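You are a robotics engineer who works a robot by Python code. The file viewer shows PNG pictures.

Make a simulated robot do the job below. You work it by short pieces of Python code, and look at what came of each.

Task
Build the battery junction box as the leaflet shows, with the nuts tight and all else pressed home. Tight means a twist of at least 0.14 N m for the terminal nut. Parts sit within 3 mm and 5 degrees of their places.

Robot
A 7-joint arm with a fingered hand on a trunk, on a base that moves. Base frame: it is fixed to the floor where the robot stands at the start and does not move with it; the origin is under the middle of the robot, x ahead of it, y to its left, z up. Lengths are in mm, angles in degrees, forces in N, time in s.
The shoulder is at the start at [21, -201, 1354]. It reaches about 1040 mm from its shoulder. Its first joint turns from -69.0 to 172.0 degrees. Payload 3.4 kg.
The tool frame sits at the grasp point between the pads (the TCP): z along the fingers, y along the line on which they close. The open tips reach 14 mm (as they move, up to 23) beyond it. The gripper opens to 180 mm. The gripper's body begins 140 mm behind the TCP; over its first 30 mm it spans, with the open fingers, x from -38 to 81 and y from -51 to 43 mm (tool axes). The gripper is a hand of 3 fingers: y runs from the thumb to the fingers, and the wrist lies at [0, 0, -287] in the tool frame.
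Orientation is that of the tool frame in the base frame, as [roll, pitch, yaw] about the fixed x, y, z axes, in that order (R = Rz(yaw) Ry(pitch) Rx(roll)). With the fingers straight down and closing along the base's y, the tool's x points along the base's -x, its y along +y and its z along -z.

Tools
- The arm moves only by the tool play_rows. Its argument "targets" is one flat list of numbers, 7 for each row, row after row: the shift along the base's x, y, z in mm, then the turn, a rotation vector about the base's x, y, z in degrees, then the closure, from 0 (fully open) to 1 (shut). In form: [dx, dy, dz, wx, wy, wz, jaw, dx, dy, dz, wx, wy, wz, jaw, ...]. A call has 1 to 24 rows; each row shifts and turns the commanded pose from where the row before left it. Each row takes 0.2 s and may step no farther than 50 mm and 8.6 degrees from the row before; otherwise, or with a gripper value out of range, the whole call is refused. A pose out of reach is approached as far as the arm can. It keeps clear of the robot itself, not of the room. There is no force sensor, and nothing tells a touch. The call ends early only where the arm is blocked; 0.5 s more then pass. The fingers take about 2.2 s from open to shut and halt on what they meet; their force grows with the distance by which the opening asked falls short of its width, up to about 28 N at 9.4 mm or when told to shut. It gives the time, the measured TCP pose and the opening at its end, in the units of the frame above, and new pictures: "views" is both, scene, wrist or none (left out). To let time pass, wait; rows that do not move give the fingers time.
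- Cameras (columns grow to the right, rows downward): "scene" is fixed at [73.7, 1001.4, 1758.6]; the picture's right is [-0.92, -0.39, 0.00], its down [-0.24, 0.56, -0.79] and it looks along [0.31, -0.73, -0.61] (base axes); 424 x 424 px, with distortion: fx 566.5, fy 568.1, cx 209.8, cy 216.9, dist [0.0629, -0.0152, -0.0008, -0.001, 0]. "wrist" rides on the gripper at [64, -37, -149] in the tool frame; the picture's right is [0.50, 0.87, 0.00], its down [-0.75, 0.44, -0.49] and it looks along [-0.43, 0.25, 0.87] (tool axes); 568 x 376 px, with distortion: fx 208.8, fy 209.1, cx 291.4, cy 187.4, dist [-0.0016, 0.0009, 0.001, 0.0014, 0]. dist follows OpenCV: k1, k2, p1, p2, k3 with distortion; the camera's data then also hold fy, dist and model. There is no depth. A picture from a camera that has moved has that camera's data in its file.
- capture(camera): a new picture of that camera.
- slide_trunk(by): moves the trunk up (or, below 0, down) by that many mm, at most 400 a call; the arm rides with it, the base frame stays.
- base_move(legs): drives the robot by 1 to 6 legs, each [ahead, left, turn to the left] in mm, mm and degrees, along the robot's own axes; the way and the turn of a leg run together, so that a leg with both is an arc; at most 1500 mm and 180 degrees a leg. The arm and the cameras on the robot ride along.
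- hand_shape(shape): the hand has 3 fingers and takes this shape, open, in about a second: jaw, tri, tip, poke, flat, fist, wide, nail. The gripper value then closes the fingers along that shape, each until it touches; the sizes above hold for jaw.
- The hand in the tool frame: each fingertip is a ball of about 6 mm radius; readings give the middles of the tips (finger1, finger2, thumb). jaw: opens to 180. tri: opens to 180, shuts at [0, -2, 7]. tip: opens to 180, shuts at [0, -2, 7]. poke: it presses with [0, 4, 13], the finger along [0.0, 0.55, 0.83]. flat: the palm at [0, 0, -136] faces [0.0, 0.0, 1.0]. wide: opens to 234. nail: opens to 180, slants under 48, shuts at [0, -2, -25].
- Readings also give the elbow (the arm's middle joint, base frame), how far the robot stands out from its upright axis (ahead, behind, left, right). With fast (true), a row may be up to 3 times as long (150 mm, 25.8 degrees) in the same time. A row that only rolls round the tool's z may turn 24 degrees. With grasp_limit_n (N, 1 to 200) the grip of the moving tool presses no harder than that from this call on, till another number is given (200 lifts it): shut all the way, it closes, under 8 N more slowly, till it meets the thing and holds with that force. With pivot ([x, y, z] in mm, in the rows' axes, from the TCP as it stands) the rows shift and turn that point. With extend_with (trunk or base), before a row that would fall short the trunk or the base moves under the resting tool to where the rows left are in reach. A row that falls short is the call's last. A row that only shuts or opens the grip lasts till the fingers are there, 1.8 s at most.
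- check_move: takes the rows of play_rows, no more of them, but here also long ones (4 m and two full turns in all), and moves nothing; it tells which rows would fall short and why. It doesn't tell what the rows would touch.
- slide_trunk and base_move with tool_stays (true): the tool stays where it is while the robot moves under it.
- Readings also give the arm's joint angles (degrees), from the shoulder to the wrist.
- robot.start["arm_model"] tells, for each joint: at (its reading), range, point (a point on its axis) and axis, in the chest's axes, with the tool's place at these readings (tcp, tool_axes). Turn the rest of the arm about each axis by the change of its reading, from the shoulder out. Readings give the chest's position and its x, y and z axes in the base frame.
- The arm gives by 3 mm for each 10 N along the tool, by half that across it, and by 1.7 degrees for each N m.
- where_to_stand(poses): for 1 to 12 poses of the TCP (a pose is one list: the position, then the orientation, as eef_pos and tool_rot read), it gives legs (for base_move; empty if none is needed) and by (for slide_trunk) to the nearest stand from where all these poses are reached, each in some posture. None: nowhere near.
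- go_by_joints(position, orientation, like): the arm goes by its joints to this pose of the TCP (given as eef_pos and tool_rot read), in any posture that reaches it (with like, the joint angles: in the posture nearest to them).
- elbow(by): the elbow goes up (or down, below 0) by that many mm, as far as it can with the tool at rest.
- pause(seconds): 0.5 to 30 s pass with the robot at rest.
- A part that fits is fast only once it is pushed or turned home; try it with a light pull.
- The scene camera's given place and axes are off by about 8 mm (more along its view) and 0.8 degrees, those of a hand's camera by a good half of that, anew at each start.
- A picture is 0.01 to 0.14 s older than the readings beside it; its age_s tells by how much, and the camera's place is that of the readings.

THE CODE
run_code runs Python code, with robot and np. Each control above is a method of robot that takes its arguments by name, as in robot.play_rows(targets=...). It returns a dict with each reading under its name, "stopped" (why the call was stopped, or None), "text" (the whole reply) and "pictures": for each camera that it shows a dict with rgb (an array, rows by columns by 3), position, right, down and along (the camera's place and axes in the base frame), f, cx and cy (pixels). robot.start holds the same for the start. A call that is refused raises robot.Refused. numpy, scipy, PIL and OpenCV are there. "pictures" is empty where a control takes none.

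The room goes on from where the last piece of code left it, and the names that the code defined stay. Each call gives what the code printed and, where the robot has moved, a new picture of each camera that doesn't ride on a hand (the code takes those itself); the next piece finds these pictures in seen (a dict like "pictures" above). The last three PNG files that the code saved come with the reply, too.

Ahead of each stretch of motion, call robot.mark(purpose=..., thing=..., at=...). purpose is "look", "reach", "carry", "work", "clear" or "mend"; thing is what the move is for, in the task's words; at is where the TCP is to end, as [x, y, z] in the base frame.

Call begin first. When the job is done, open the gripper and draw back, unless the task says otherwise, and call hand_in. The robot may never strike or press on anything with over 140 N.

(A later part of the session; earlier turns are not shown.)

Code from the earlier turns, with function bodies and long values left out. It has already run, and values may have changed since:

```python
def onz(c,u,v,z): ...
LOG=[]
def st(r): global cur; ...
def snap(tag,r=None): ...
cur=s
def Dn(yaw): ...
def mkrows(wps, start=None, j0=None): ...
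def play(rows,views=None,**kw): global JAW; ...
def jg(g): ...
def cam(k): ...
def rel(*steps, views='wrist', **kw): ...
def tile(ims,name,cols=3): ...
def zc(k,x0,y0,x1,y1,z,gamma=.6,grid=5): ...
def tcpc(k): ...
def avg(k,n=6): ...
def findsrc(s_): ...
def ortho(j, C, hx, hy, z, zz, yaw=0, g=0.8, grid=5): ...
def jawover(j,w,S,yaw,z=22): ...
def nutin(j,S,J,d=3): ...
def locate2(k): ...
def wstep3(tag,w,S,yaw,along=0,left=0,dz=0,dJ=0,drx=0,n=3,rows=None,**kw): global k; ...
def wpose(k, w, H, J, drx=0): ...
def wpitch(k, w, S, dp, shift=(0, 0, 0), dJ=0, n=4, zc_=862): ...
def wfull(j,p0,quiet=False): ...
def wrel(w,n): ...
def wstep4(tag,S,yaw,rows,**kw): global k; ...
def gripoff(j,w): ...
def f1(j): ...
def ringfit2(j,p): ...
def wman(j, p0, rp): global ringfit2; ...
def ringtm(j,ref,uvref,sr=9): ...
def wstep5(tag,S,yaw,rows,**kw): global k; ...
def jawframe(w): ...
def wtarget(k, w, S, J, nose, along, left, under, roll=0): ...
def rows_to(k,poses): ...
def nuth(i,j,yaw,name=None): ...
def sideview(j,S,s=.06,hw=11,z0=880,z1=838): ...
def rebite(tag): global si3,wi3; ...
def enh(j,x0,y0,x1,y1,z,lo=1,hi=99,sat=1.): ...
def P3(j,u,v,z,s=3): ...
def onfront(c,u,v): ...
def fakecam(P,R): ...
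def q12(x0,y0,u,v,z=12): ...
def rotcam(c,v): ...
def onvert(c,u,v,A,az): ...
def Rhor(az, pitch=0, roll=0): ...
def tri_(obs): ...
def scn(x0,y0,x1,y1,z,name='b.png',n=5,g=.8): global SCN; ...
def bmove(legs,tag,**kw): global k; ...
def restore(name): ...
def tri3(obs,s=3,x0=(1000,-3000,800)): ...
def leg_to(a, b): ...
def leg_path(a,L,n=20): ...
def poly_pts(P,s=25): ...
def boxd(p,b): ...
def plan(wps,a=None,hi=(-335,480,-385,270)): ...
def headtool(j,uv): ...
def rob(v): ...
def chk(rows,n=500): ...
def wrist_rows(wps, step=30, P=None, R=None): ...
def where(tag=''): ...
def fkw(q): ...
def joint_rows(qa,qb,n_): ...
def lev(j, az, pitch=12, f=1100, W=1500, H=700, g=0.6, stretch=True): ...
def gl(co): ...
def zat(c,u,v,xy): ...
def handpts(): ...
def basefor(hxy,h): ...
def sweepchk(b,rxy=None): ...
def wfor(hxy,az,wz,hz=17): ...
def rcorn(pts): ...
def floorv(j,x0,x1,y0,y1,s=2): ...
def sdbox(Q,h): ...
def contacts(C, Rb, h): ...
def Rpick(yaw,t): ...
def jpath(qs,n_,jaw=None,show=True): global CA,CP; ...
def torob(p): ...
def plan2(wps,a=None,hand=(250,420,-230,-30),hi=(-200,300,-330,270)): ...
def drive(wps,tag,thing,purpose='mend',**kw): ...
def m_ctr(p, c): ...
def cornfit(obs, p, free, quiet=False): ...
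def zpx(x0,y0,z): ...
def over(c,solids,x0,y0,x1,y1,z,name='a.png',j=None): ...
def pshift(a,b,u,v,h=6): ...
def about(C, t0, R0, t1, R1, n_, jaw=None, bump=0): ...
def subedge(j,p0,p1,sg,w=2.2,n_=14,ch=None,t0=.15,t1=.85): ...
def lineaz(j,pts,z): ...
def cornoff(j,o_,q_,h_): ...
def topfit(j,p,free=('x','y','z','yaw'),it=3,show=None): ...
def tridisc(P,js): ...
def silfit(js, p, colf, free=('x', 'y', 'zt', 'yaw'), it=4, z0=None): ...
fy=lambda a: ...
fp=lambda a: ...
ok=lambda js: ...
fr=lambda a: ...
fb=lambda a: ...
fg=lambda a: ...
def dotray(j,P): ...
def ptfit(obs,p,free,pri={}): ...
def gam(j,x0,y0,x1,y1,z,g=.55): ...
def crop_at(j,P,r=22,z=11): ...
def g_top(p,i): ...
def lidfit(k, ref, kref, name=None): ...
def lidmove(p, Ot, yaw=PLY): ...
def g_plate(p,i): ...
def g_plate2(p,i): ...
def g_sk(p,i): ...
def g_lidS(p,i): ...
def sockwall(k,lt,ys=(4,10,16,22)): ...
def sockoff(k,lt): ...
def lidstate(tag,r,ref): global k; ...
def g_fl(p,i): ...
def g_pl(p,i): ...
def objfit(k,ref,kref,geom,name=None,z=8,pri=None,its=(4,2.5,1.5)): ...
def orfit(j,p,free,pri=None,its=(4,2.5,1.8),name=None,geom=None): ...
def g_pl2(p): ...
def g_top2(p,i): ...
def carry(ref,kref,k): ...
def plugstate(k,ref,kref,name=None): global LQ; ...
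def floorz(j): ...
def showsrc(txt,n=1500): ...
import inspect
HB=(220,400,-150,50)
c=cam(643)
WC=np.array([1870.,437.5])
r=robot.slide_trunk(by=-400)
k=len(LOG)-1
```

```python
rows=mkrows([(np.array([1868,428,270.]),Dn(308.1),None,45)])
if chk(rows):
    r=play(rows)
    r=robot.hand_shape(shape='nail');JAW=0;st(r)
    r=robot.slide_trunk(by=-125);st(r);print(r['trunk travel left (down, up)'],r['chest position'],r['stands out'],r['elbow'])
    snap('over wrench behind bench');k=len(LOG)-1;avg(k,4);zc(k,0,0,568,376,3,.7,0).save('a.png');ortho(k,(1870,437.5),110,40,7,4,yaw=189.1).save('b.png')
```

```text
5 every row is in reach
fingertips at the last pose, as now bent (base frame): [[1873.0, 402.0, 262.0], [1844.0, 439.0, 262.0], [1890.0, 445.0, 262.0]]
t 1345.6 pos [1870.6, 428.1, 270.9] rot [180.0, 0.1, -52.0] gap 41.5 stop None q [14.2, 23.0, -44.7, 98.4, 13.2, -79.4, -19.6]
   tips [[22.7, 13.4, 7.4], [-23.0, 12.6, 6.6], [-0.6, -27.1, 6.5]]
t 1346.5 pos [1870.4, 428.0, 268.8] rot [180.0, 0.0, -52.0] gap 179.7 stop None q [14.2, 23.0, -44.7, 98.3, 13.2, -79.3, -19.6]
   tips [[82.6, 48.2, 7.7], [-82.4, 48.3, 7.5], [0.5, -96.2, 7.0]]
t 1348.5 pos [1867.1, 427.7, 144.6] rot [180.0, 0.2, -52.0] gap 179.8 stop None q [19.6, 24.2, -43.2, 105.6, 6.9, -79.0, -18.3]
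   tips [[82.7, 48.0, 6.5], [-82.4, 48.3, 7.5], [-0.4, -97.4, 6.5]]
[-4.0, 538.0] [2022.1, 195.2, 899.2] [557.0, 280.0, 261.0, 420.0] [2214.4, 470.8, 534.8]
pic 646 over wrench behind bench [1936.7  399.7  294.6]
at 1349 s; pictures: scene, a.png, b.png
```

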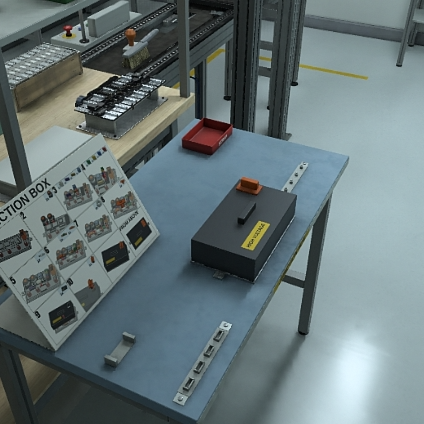

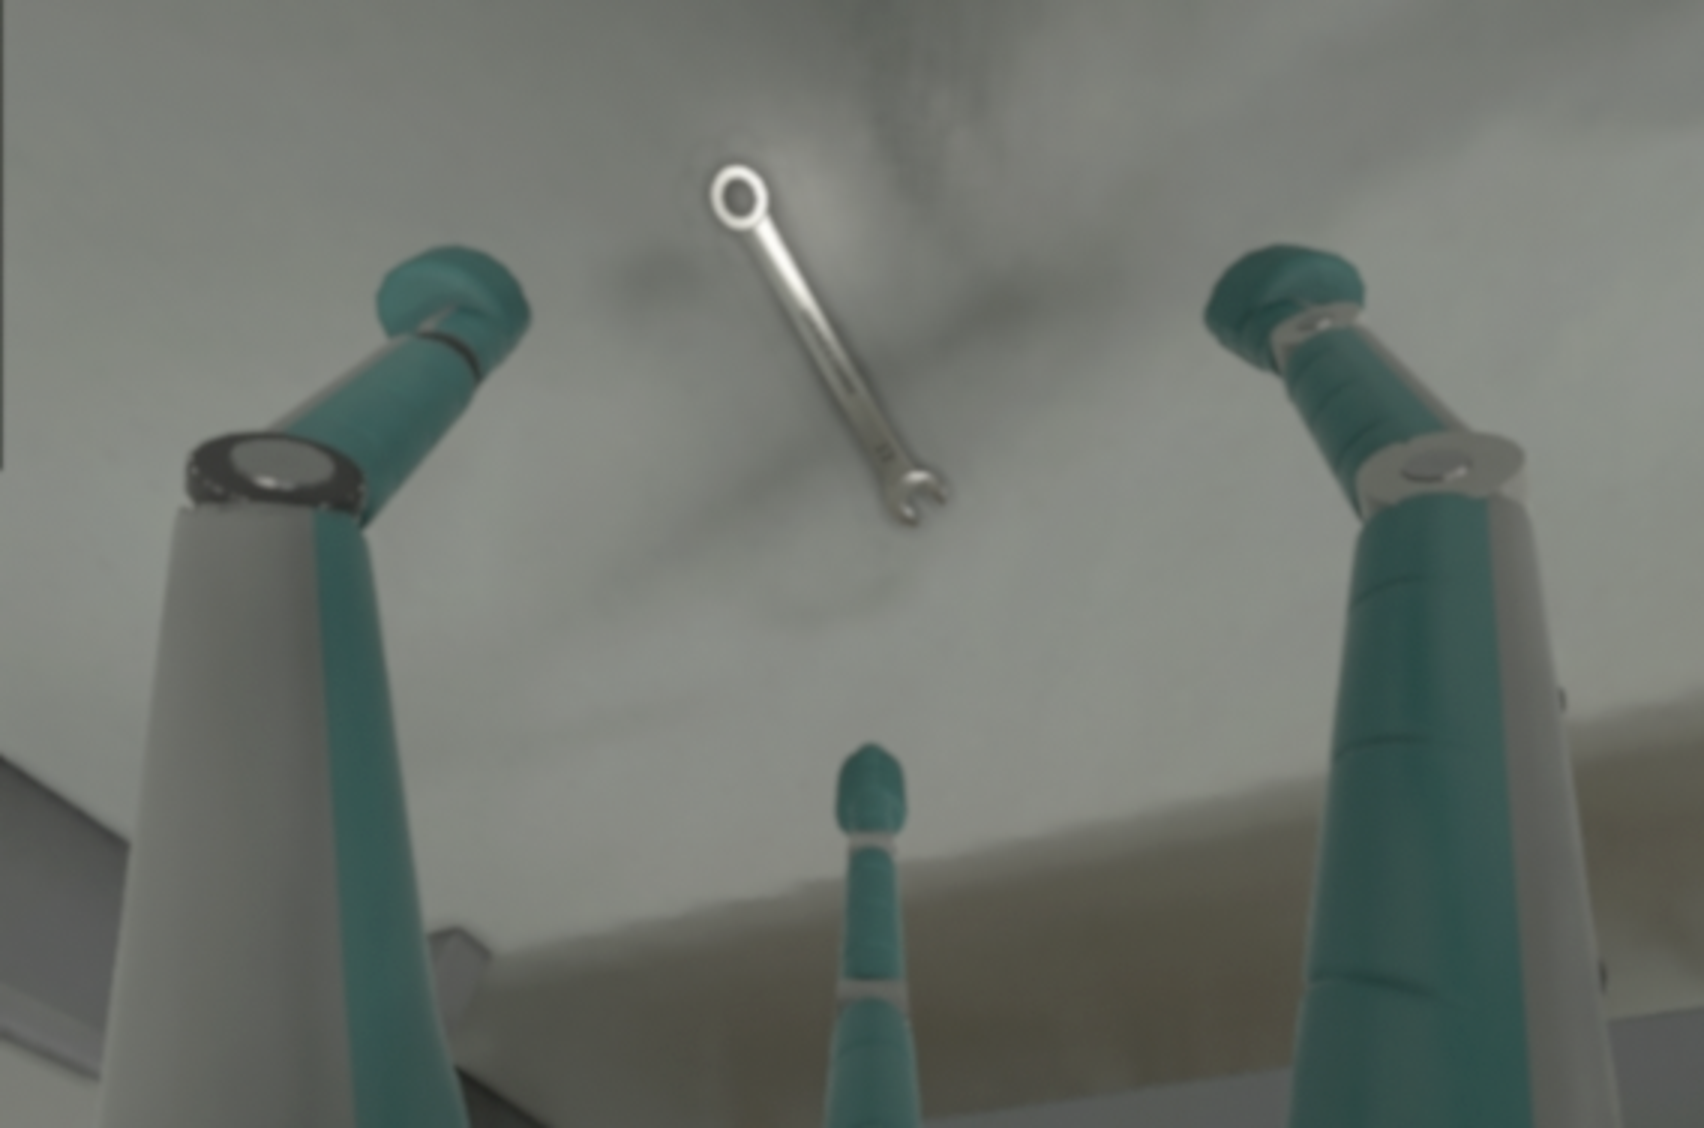

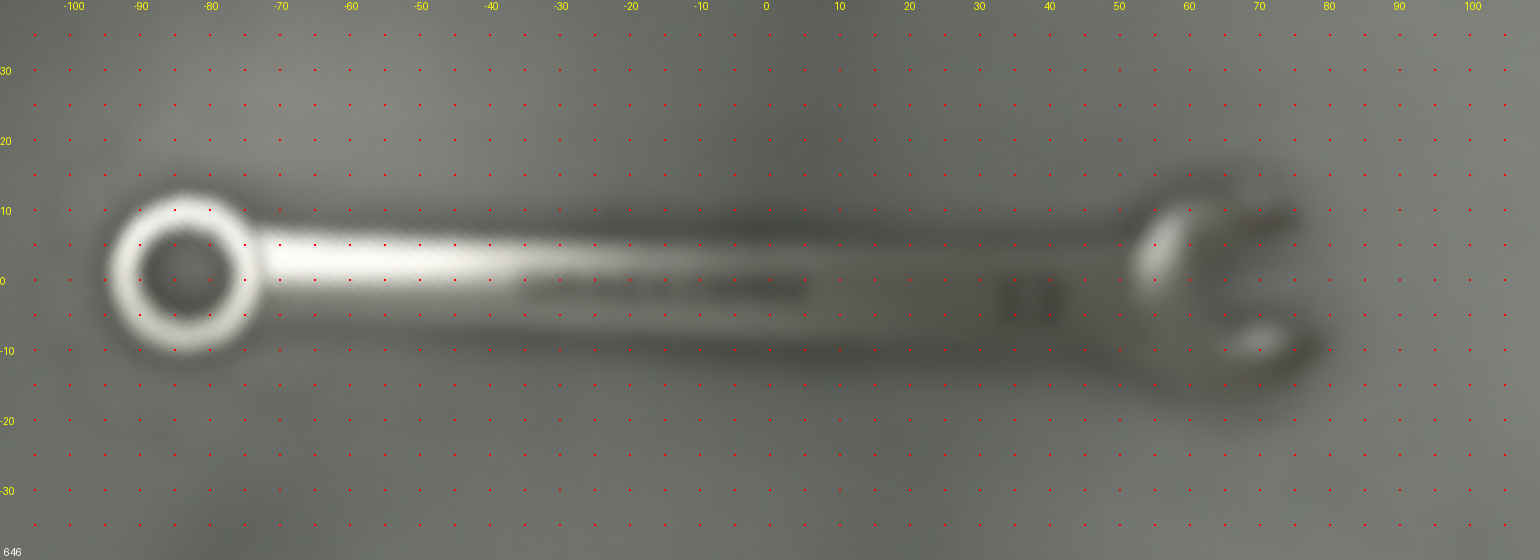

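```python
print([(i,LOG[i]['tag']) for i in range(400,414)])
ims=[]
for j in [i for i in range(400,412) if 'wrench' in LOG[i]['tag']][:3]:
    ims.append(ortho(j,(338,-376),110,35,7,823.5,yaw=97.2))
ims.append(ortho(501,(182,-42),110,35,7,4,yaw=130.5))
tile(ims,'a.png',1)
```

```text
[(400, 'A6 turned'), (401, 'A6 open'), (402, 'A7 on'), (403, 'A7 turned'), (404, 'A7 open'), (405, 'A7 settled'), (406, 'over wrench'), (407, 'wrench low'), (408, 'wrench nails down'), (409, 'wrench closed'), (410, 'wrench up'), (411, 'wrench before nut4'), (412, 'jaw at nut4'), (413, 'jaw entering nut4')]
at 1349 s; pictures: a.png
```

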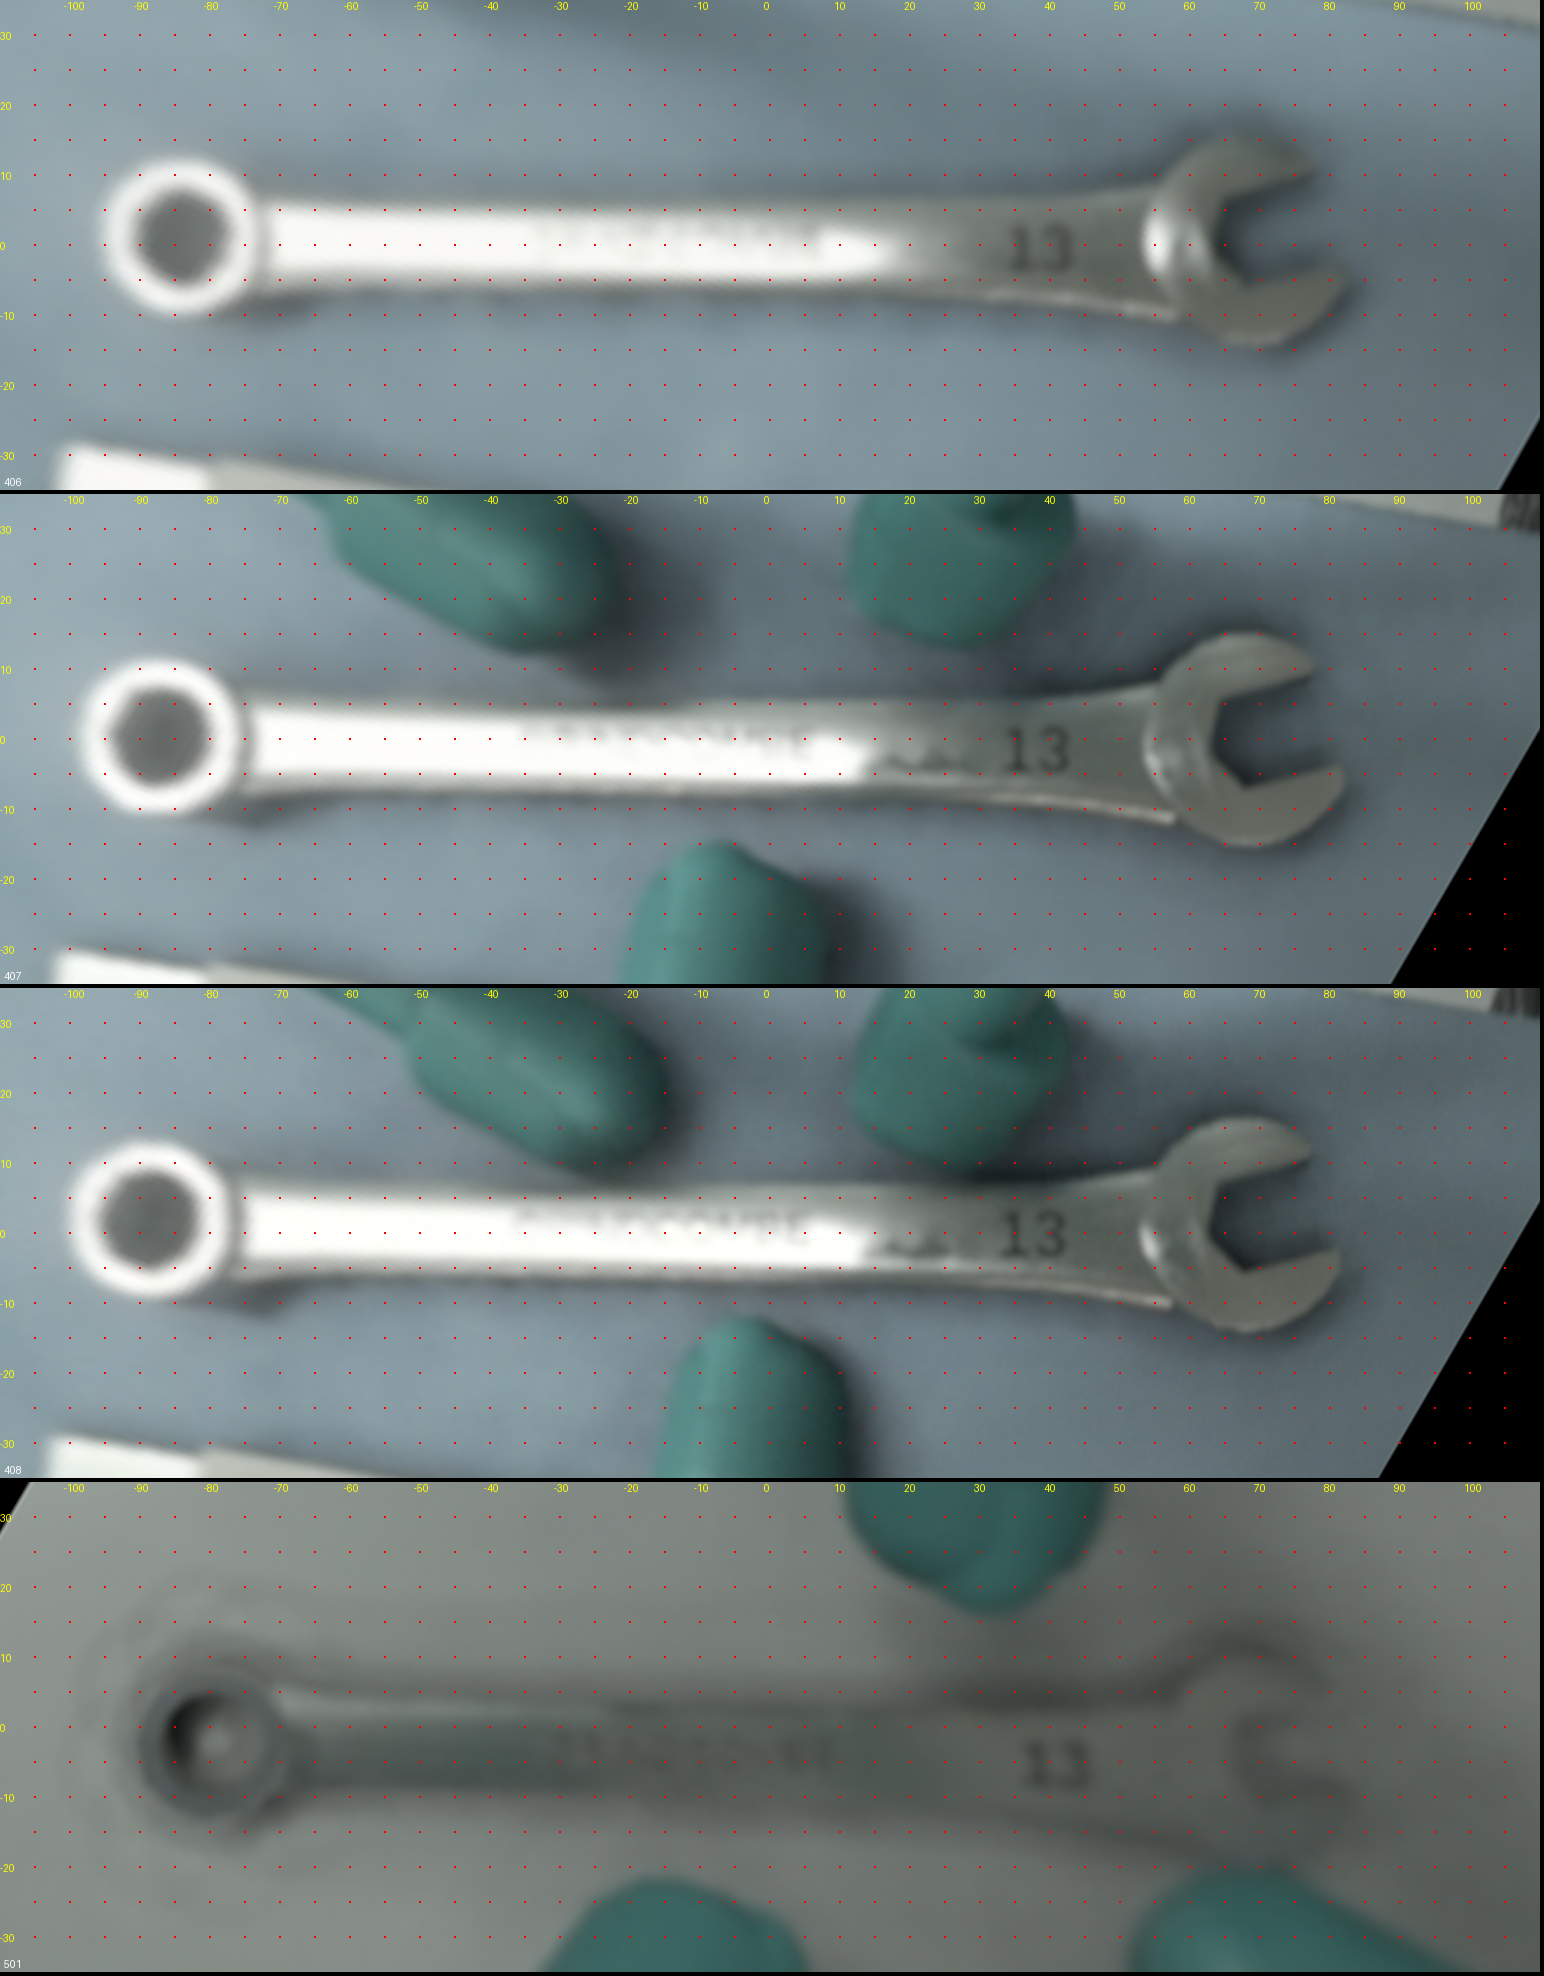

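```python
tc=tcpc(646)[0];d=tc-np.array(cur['eef_pos']);print(tc,d)
T=np.array([1871.4,442.,0])-np.r_[d[:2],0]
robot.mark(purpose="mend",thing="wrench",at=[float(T[0]),float(T[1]),-17.])
w_=[(T+[0,-3,70.],Dn(307.4),jg(60),15),(T+[0,0,35.],Dn(307.4),jg(40),12)]
rows=mkrows(w_)+[[0,0,0,0,0,0,jg(40)]]
if chk(rows+[[0,0,-50,0,0,0,jg(40)]]):
    r=play(rows,None,grasp_limit_n=15);st(robot.pause(seconds=.5));snap('over floor wrench 2');k=len(LOG)-1;avg(k,5);print(tcpc(k)[0])
    zc(k,0,0,568,376,3,.7,0).save('a.png');ortho(k,(1869.8,438.8),110,40,7,4,yaw=187.4).save('b.png')
```

```text
[1868.   427.7  145.3] [0.9 0.  0.7]
11 every row is in reach
fingertips at the last pose, as now bent (base frame): [[1885.0, 348.0, -23.0], [1784.0, 479.0, -23.0], [1949.0, 502.0, -23.0]]
t 1351.6 pos [1873.5, 442.0, 36.2] rot [-179.9, 0.1, -52.4] gap 40.6 stop None q [24.0, 19.6, -44.7, 82.1, 7.6, -62.0, -20.4]
   tips [[23.4, 13.7, -24.9], [-23.4, 14.0, -23.5], [-1.1, -26.6, -24.8]]
t 1352.1 pos [1873.4, 442.4, 36.2] rot [-179.8, 0.1, -52.4] gap 40.6 stop None q [24.1, 19.7, -44.6, 82.1, 7.6, -62.0, -20.4]
   tips [[23.4, 13.7, -24.9], [-23.4, 14.0, -23.5], [-1.1, -26.6, -24.8]]
pic 647 over floor wrench 2 [1941.2  414.8  183.8]
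[1873.3  443.4   34.2]
at 1352 s; pictures: scene, a.png, b.png
```

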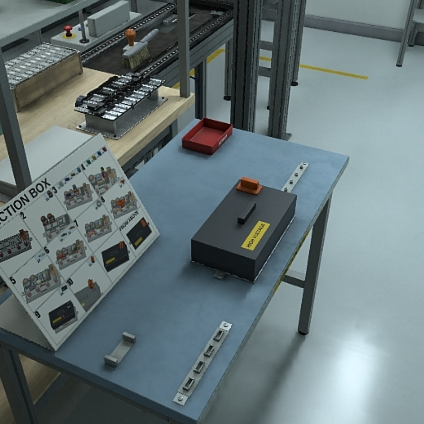

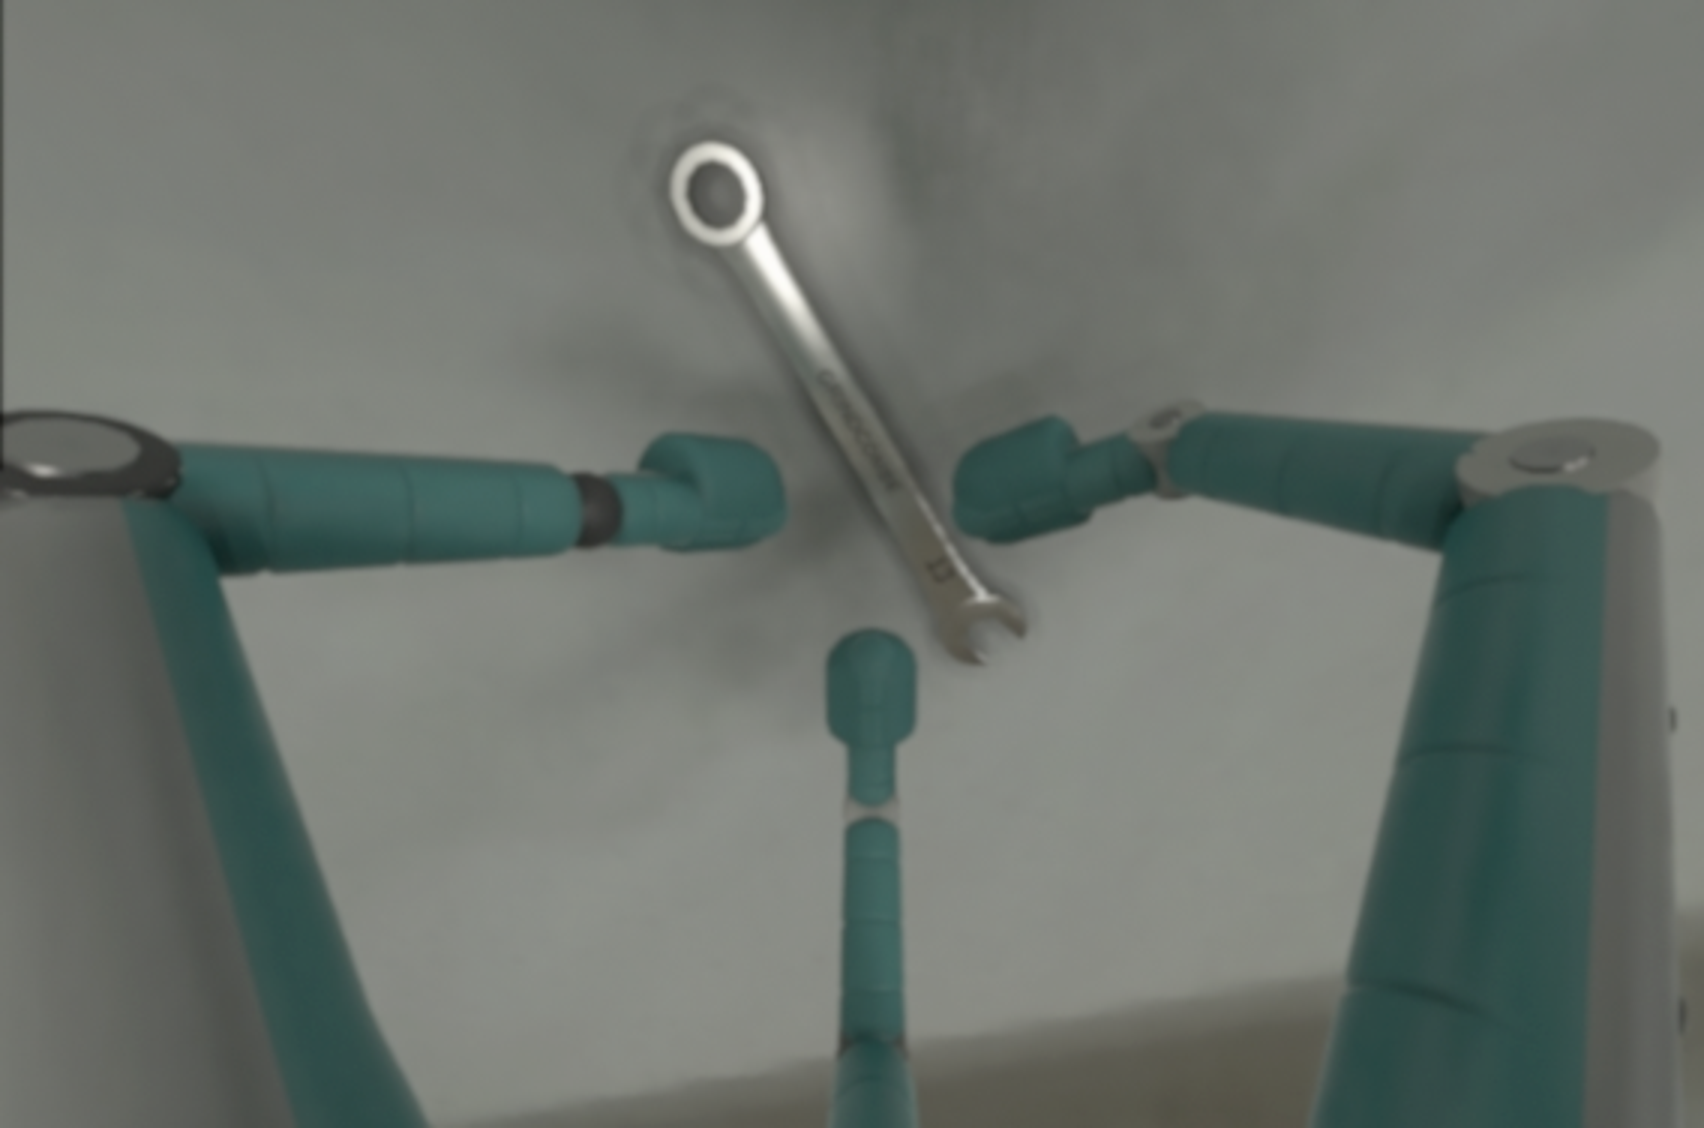

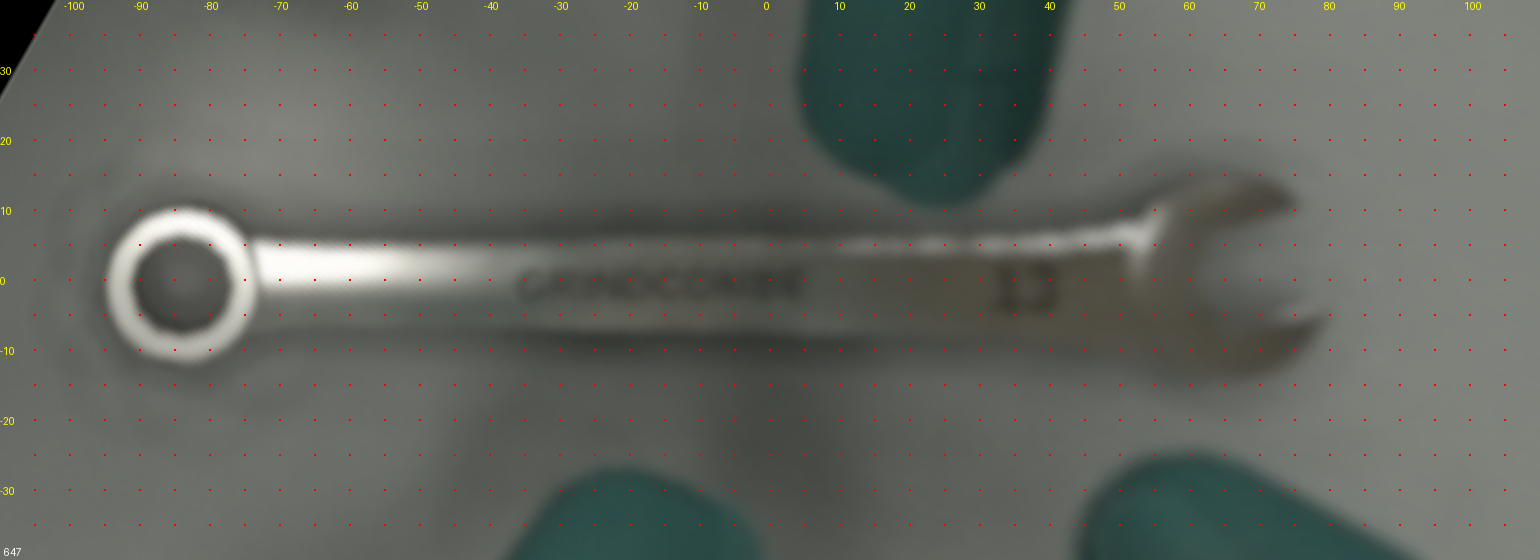

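```python
r=rel((-0.5,-0.4,-41,0,jg(39),4),views='wrist');snap('floor wrench low 2',r);k=len(LOG)-1;avg(k,4);print(tcpc(k)[0],tcpc(502)[0],tcpc(503)[0])
tile([zc(j,190,30,370,270,4,.7,0) for j in (k,502)],'a.png',2);ortho(k,(1869.8,438.8),110,40,7,4,yaw=187.4).save('b.png')
```

```text
t 1353.4 pos [1873.2, 443.5, -6.1] rot [-179.8, 0.1, -52.4] gap 40.6 stop None q [26.9, 16.4, -45.7, 71.0, 7.8, -55.1, -21.2]
   tips [[23.4, 13.7, -24.9], [-23.4, 14.0, -23.5], [-1.1, -26.6, -24.8]]
pic 648 floor wrench low 2 [1940.2  414.1  143.3]
[1872.3  442.7   -6.3] [185.5 -37.1  -4.8] [185.  -38.4 -17.2]
at 1353 s; pictures: scene, a.png, b.png
```

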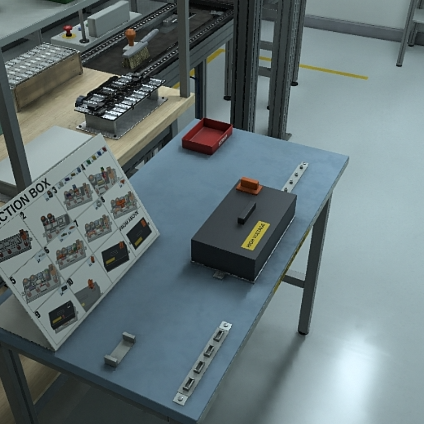

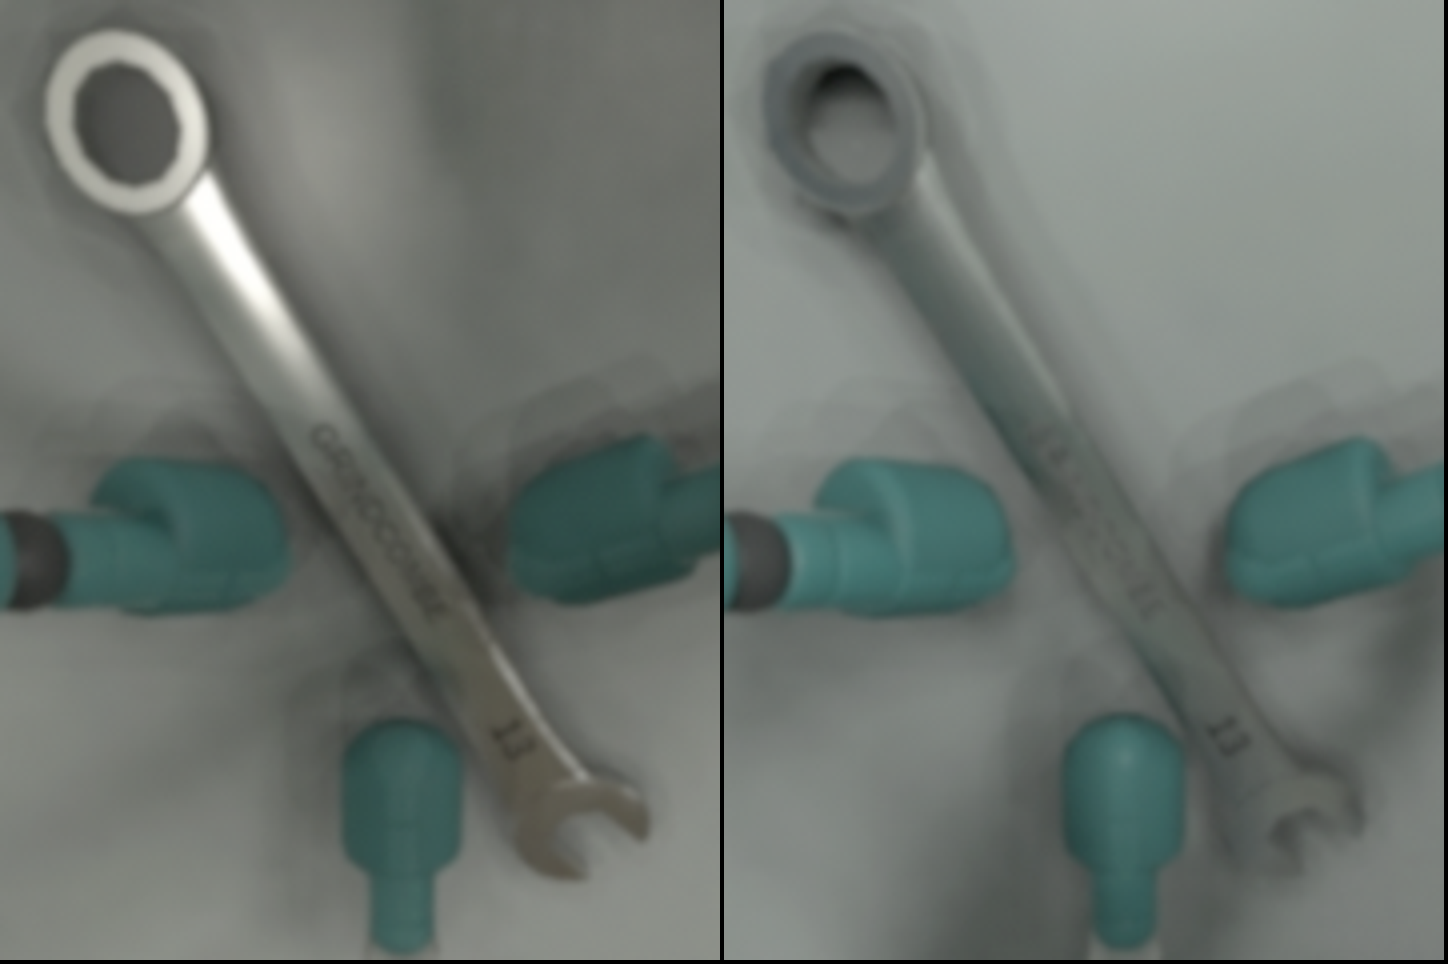

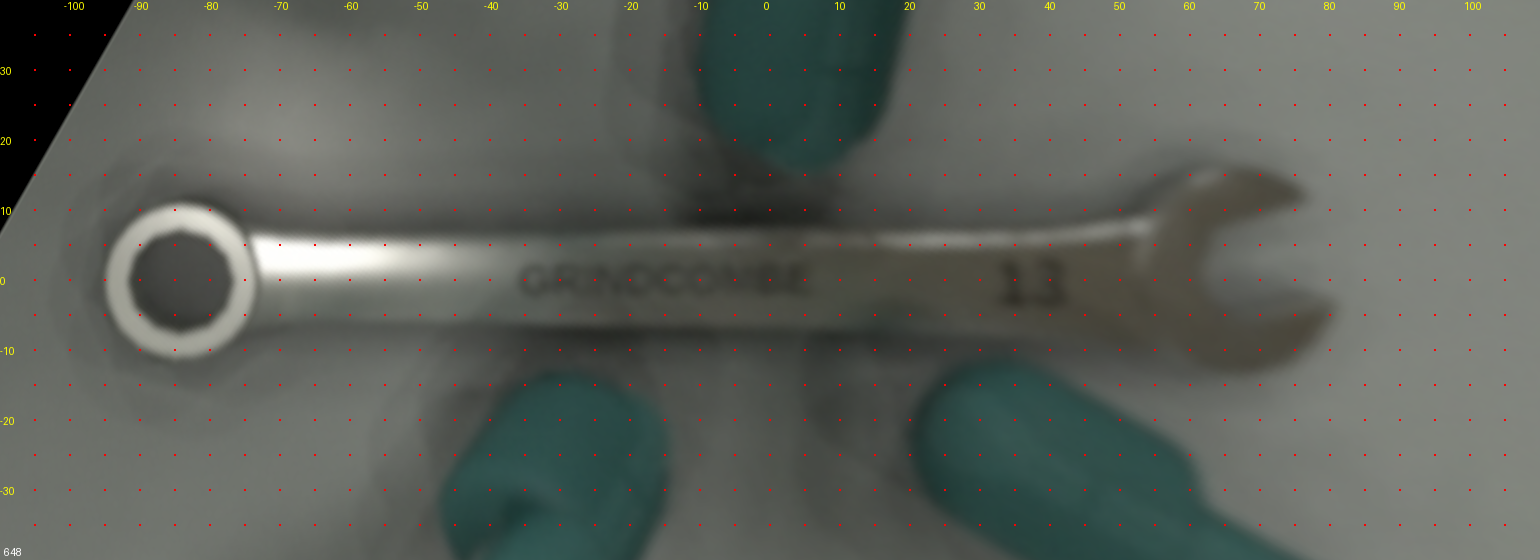

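```python
r=rel((0,0,-8,0,jg(37),1),(0,0,-4.0,0,jg(35),2),views='wrist');snap('floor nails down 2',r);k=len(LOG)-1;print(tcpc(k)[0])
r=rel((0,0,0,0,1.0,1),grasp_limit_n=5,views=None)
r=rel((0,0,0,0,1.0,3),views='wrist');snap('floor wrench closed 2',r);k=len(LOG)-1;avg(k,3);print(tcpc(k)[0])
tile([zc(j,190,30,370,270,3,.7,0) for j in (k-1,k,505)],'a.png',3)
```

```text
t 1354.4 pos [1871.4, 443.2, -18.5] rot [-179.8, 0.1, -52.4] gap 35.9 stop None q [27.9, 15.3, -46.1, 67.4, 7.8, -53.0, -21.4]
   tips [[20.4, 11.9, -25.2], [-20.0, 12.7, -25.1], [-0.1, -23.4, -25.9]]
pic 649 floor nails down 2 [1940.1  415.9  131.7]
[1872.2  444.5  -17.9]
t 1356.0 pos [1871.4, 443.2, -16.7] rot [-179.8, 0.1, -52.4] gap 5.4 stop None q [27.9, 15.5, -46.0, 67.6, 7.9, -53.1, -21.5]
   tips [[17.1, 8.8, -23.7], [-6.9, 2.2, -23.9], [-0.7, -6.9, -25.2]]
t 1356.8 pos [1871.1, 442.7, -17.0] rot [-179.9, 0.1, -52.4] gap 6.1 stop None q [27.9, 15.4, -46.0, 67.5, 8.0, -53.0, -21.5]
   tips [[16.6, 8.9, -24.5], [-4.3, 1.9, -24.6], [-1.0, -5.8, -25.3]]
pic 650 floor wrench closed 2 [1938.9  414.   132. ]
[1870.8  442.5  -17.5]
at 1357 s; pictures: scene, a.png
```

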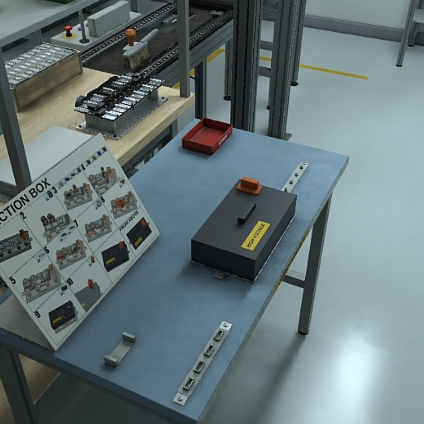

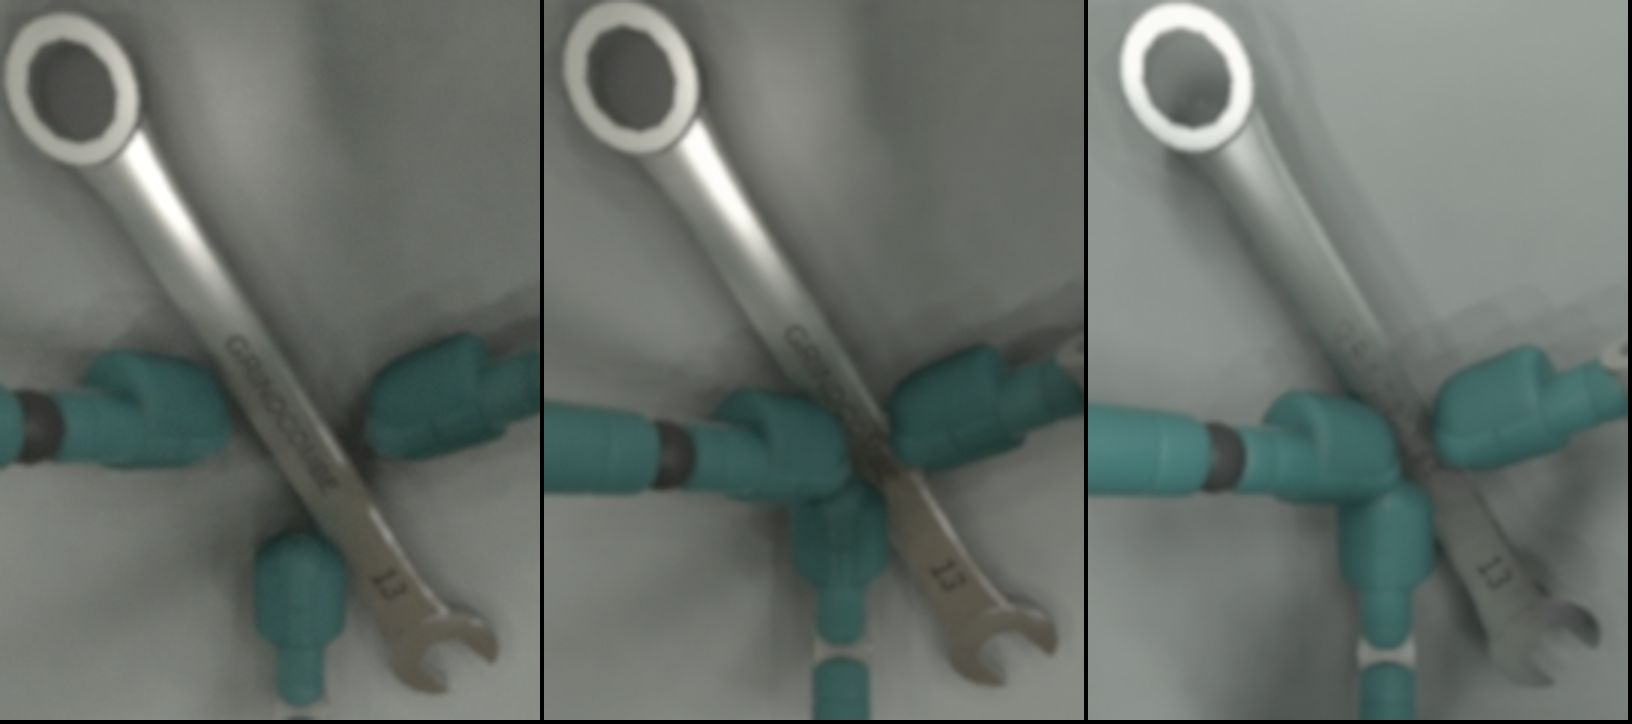

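```python
robot.mark(purpose="mend",thing="wrench",at=[1871.,443.,60.])
r=rel((0,0,4,0,None,1),(0,0,24,0,None,3),(0,0,50,0,None,3),views='wrist');snap('floor wrench up 2',r);k=len(LOG)-1;avg(k,3)
import time;time.sleep(3);snap('floor wrench up 2 +3s');k=len(LOG)-1;avg(k,3)
tile([zc(j,190,30,370,270,3,.7,0) for j in (k-2,k-1,k)],'a.png',3)
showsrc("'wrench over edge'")
```

```text
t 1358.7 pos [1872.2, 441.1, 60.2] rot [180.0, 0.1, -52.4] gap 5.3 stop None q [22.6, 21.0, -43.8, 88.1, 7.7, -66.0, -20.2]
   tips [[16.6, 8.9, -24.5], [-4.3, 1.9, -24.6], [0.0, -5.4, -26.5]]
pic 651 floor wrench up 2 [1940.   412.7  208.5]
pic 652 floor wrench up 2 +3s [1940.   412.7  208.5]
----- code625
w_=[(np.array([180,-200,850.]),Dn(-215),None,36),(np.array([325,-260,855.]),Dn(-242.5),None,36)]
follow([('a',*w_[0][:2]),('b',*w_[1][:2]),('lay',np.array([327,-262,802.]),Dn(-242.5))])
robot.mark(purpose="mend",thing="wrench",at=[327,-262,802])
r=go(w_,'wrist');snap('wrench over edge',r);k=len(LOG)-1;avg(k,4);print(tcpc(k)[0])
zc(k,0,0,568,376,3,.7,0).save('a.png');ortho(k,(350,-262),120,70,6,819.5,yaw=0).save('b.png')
at 1359 s; pictures: scene, a.png
```

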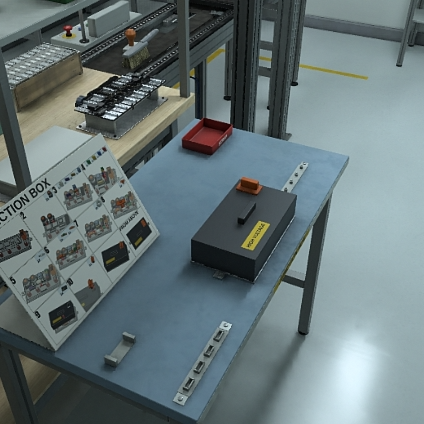

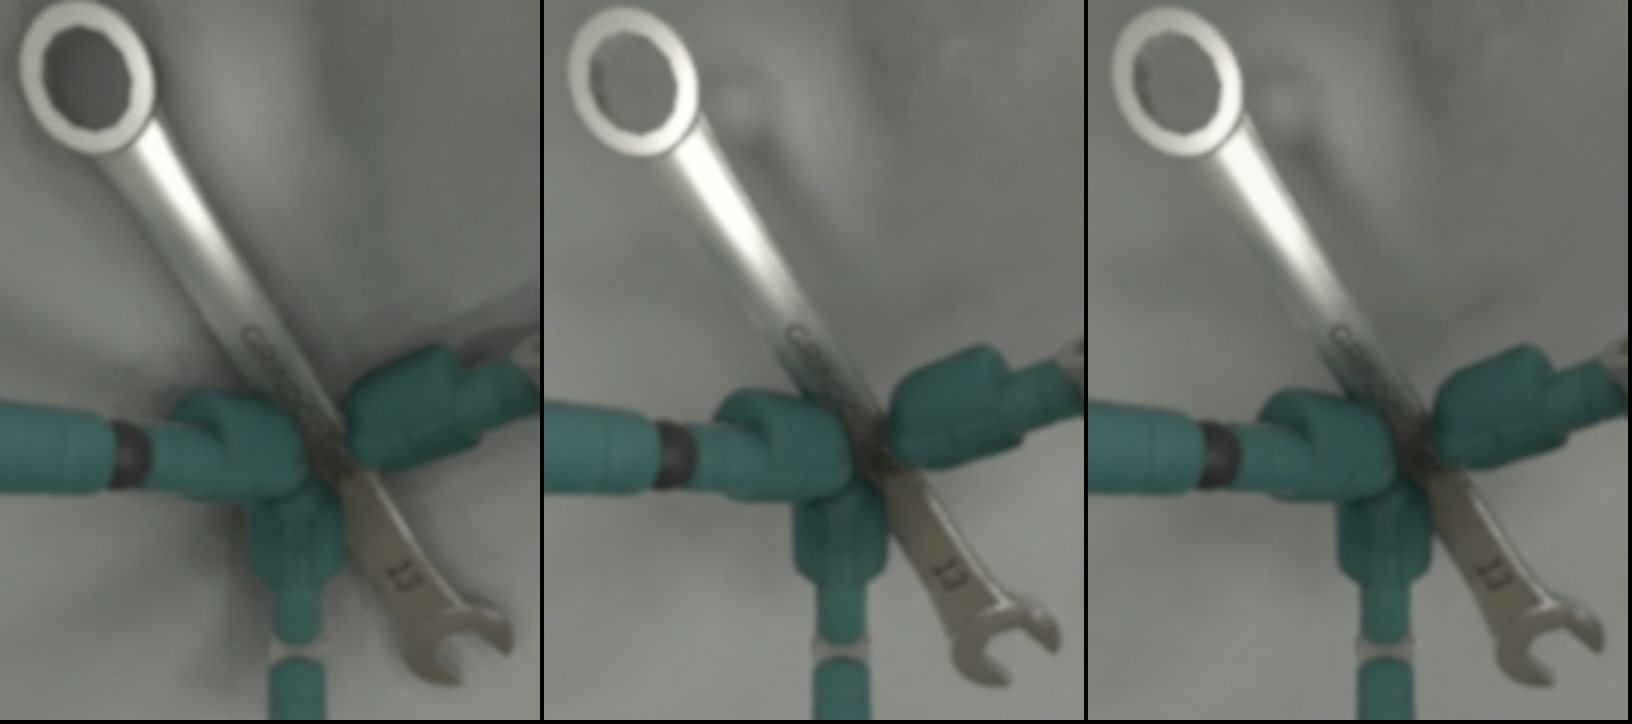

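```python
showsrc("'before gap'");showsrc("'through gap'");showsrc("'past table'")
tile([zc(j,0,0,568,376,1.7,.7,0) for j in (516,517,537,538)],'a.png',2)
```

```text
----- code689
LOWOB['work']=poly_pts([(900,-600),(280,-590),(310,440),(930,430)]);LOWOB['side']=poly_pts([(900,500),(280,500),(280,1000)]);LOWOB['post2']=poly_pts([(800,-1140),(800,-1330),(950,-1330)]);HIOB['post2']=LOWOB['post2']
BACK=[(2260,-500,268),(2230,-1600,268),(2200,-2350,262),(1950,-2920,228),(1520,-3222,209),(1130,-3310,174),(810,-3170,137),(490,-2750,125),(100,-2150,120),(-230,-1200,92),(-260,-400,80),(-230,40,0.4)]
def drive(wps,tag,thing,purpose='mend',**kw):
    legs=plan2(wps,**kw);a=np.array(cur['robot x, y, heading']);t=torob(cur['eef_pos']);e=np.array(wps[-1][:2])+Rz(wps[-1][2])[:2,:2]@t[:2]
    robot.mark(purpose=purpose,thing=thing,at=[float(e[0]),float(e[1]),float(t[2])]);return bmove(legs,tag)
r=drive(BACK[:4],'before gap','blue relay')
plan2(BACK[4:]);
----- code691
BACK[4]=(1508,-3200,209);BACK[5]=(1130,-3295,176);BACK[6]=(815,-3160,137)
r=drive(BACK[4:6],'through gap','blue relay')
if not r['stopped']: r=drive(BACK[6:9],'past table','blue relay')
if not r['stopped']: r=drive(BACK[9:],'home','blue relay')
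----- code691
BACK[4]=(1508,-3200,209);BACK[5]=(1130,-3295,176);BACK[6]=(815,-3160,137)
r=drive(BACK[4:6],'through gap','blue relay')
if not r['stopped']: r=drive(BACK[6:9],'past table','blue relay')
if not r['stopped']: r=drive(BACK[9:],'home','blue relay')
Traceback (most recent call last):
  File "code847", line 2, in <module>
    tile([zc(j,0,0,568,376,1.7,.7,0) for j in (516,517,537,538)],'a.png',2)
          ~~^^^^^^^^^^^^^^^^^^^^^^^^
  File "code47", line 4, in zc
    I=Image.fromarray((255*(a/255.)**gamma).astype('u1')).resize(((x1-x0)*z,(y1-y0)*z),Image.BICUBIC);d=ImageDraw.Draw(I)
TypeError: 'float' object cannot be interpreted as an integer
at 1359 s; pictures: none, as the robot has not moved
```

```python
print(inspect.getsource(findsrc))
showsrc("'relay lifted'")
tile([zc(j,0,0,568,376,2,.7,0).resize((965,639)) for j in (516,517,537,538)],'a.png',2)
```

```text
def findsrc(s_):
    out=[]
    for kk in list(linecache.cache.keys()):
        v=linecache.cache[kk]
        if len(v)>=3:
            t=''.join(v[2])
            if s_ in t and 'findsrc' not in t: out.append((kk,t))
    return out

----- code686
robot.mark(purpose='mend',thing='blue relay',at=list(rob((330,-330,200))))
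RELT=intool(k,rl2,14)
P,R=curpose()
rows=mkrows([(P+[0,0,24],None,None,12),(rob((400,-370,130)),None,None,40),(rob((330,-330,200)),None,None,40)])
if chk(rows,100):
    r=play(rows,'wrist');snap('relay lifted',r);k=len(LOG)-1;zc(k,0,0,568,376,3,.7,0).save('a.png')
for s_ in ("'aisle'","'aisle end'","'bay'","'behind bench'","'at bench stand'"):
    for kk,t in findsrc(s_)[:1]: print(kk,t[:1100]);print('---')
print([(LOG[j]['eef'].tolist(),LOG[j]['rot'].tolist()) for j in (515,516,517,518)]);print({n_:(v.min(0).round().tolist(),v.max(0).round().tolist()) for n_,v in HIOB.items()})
at 1359 s; pictures: a.png
```

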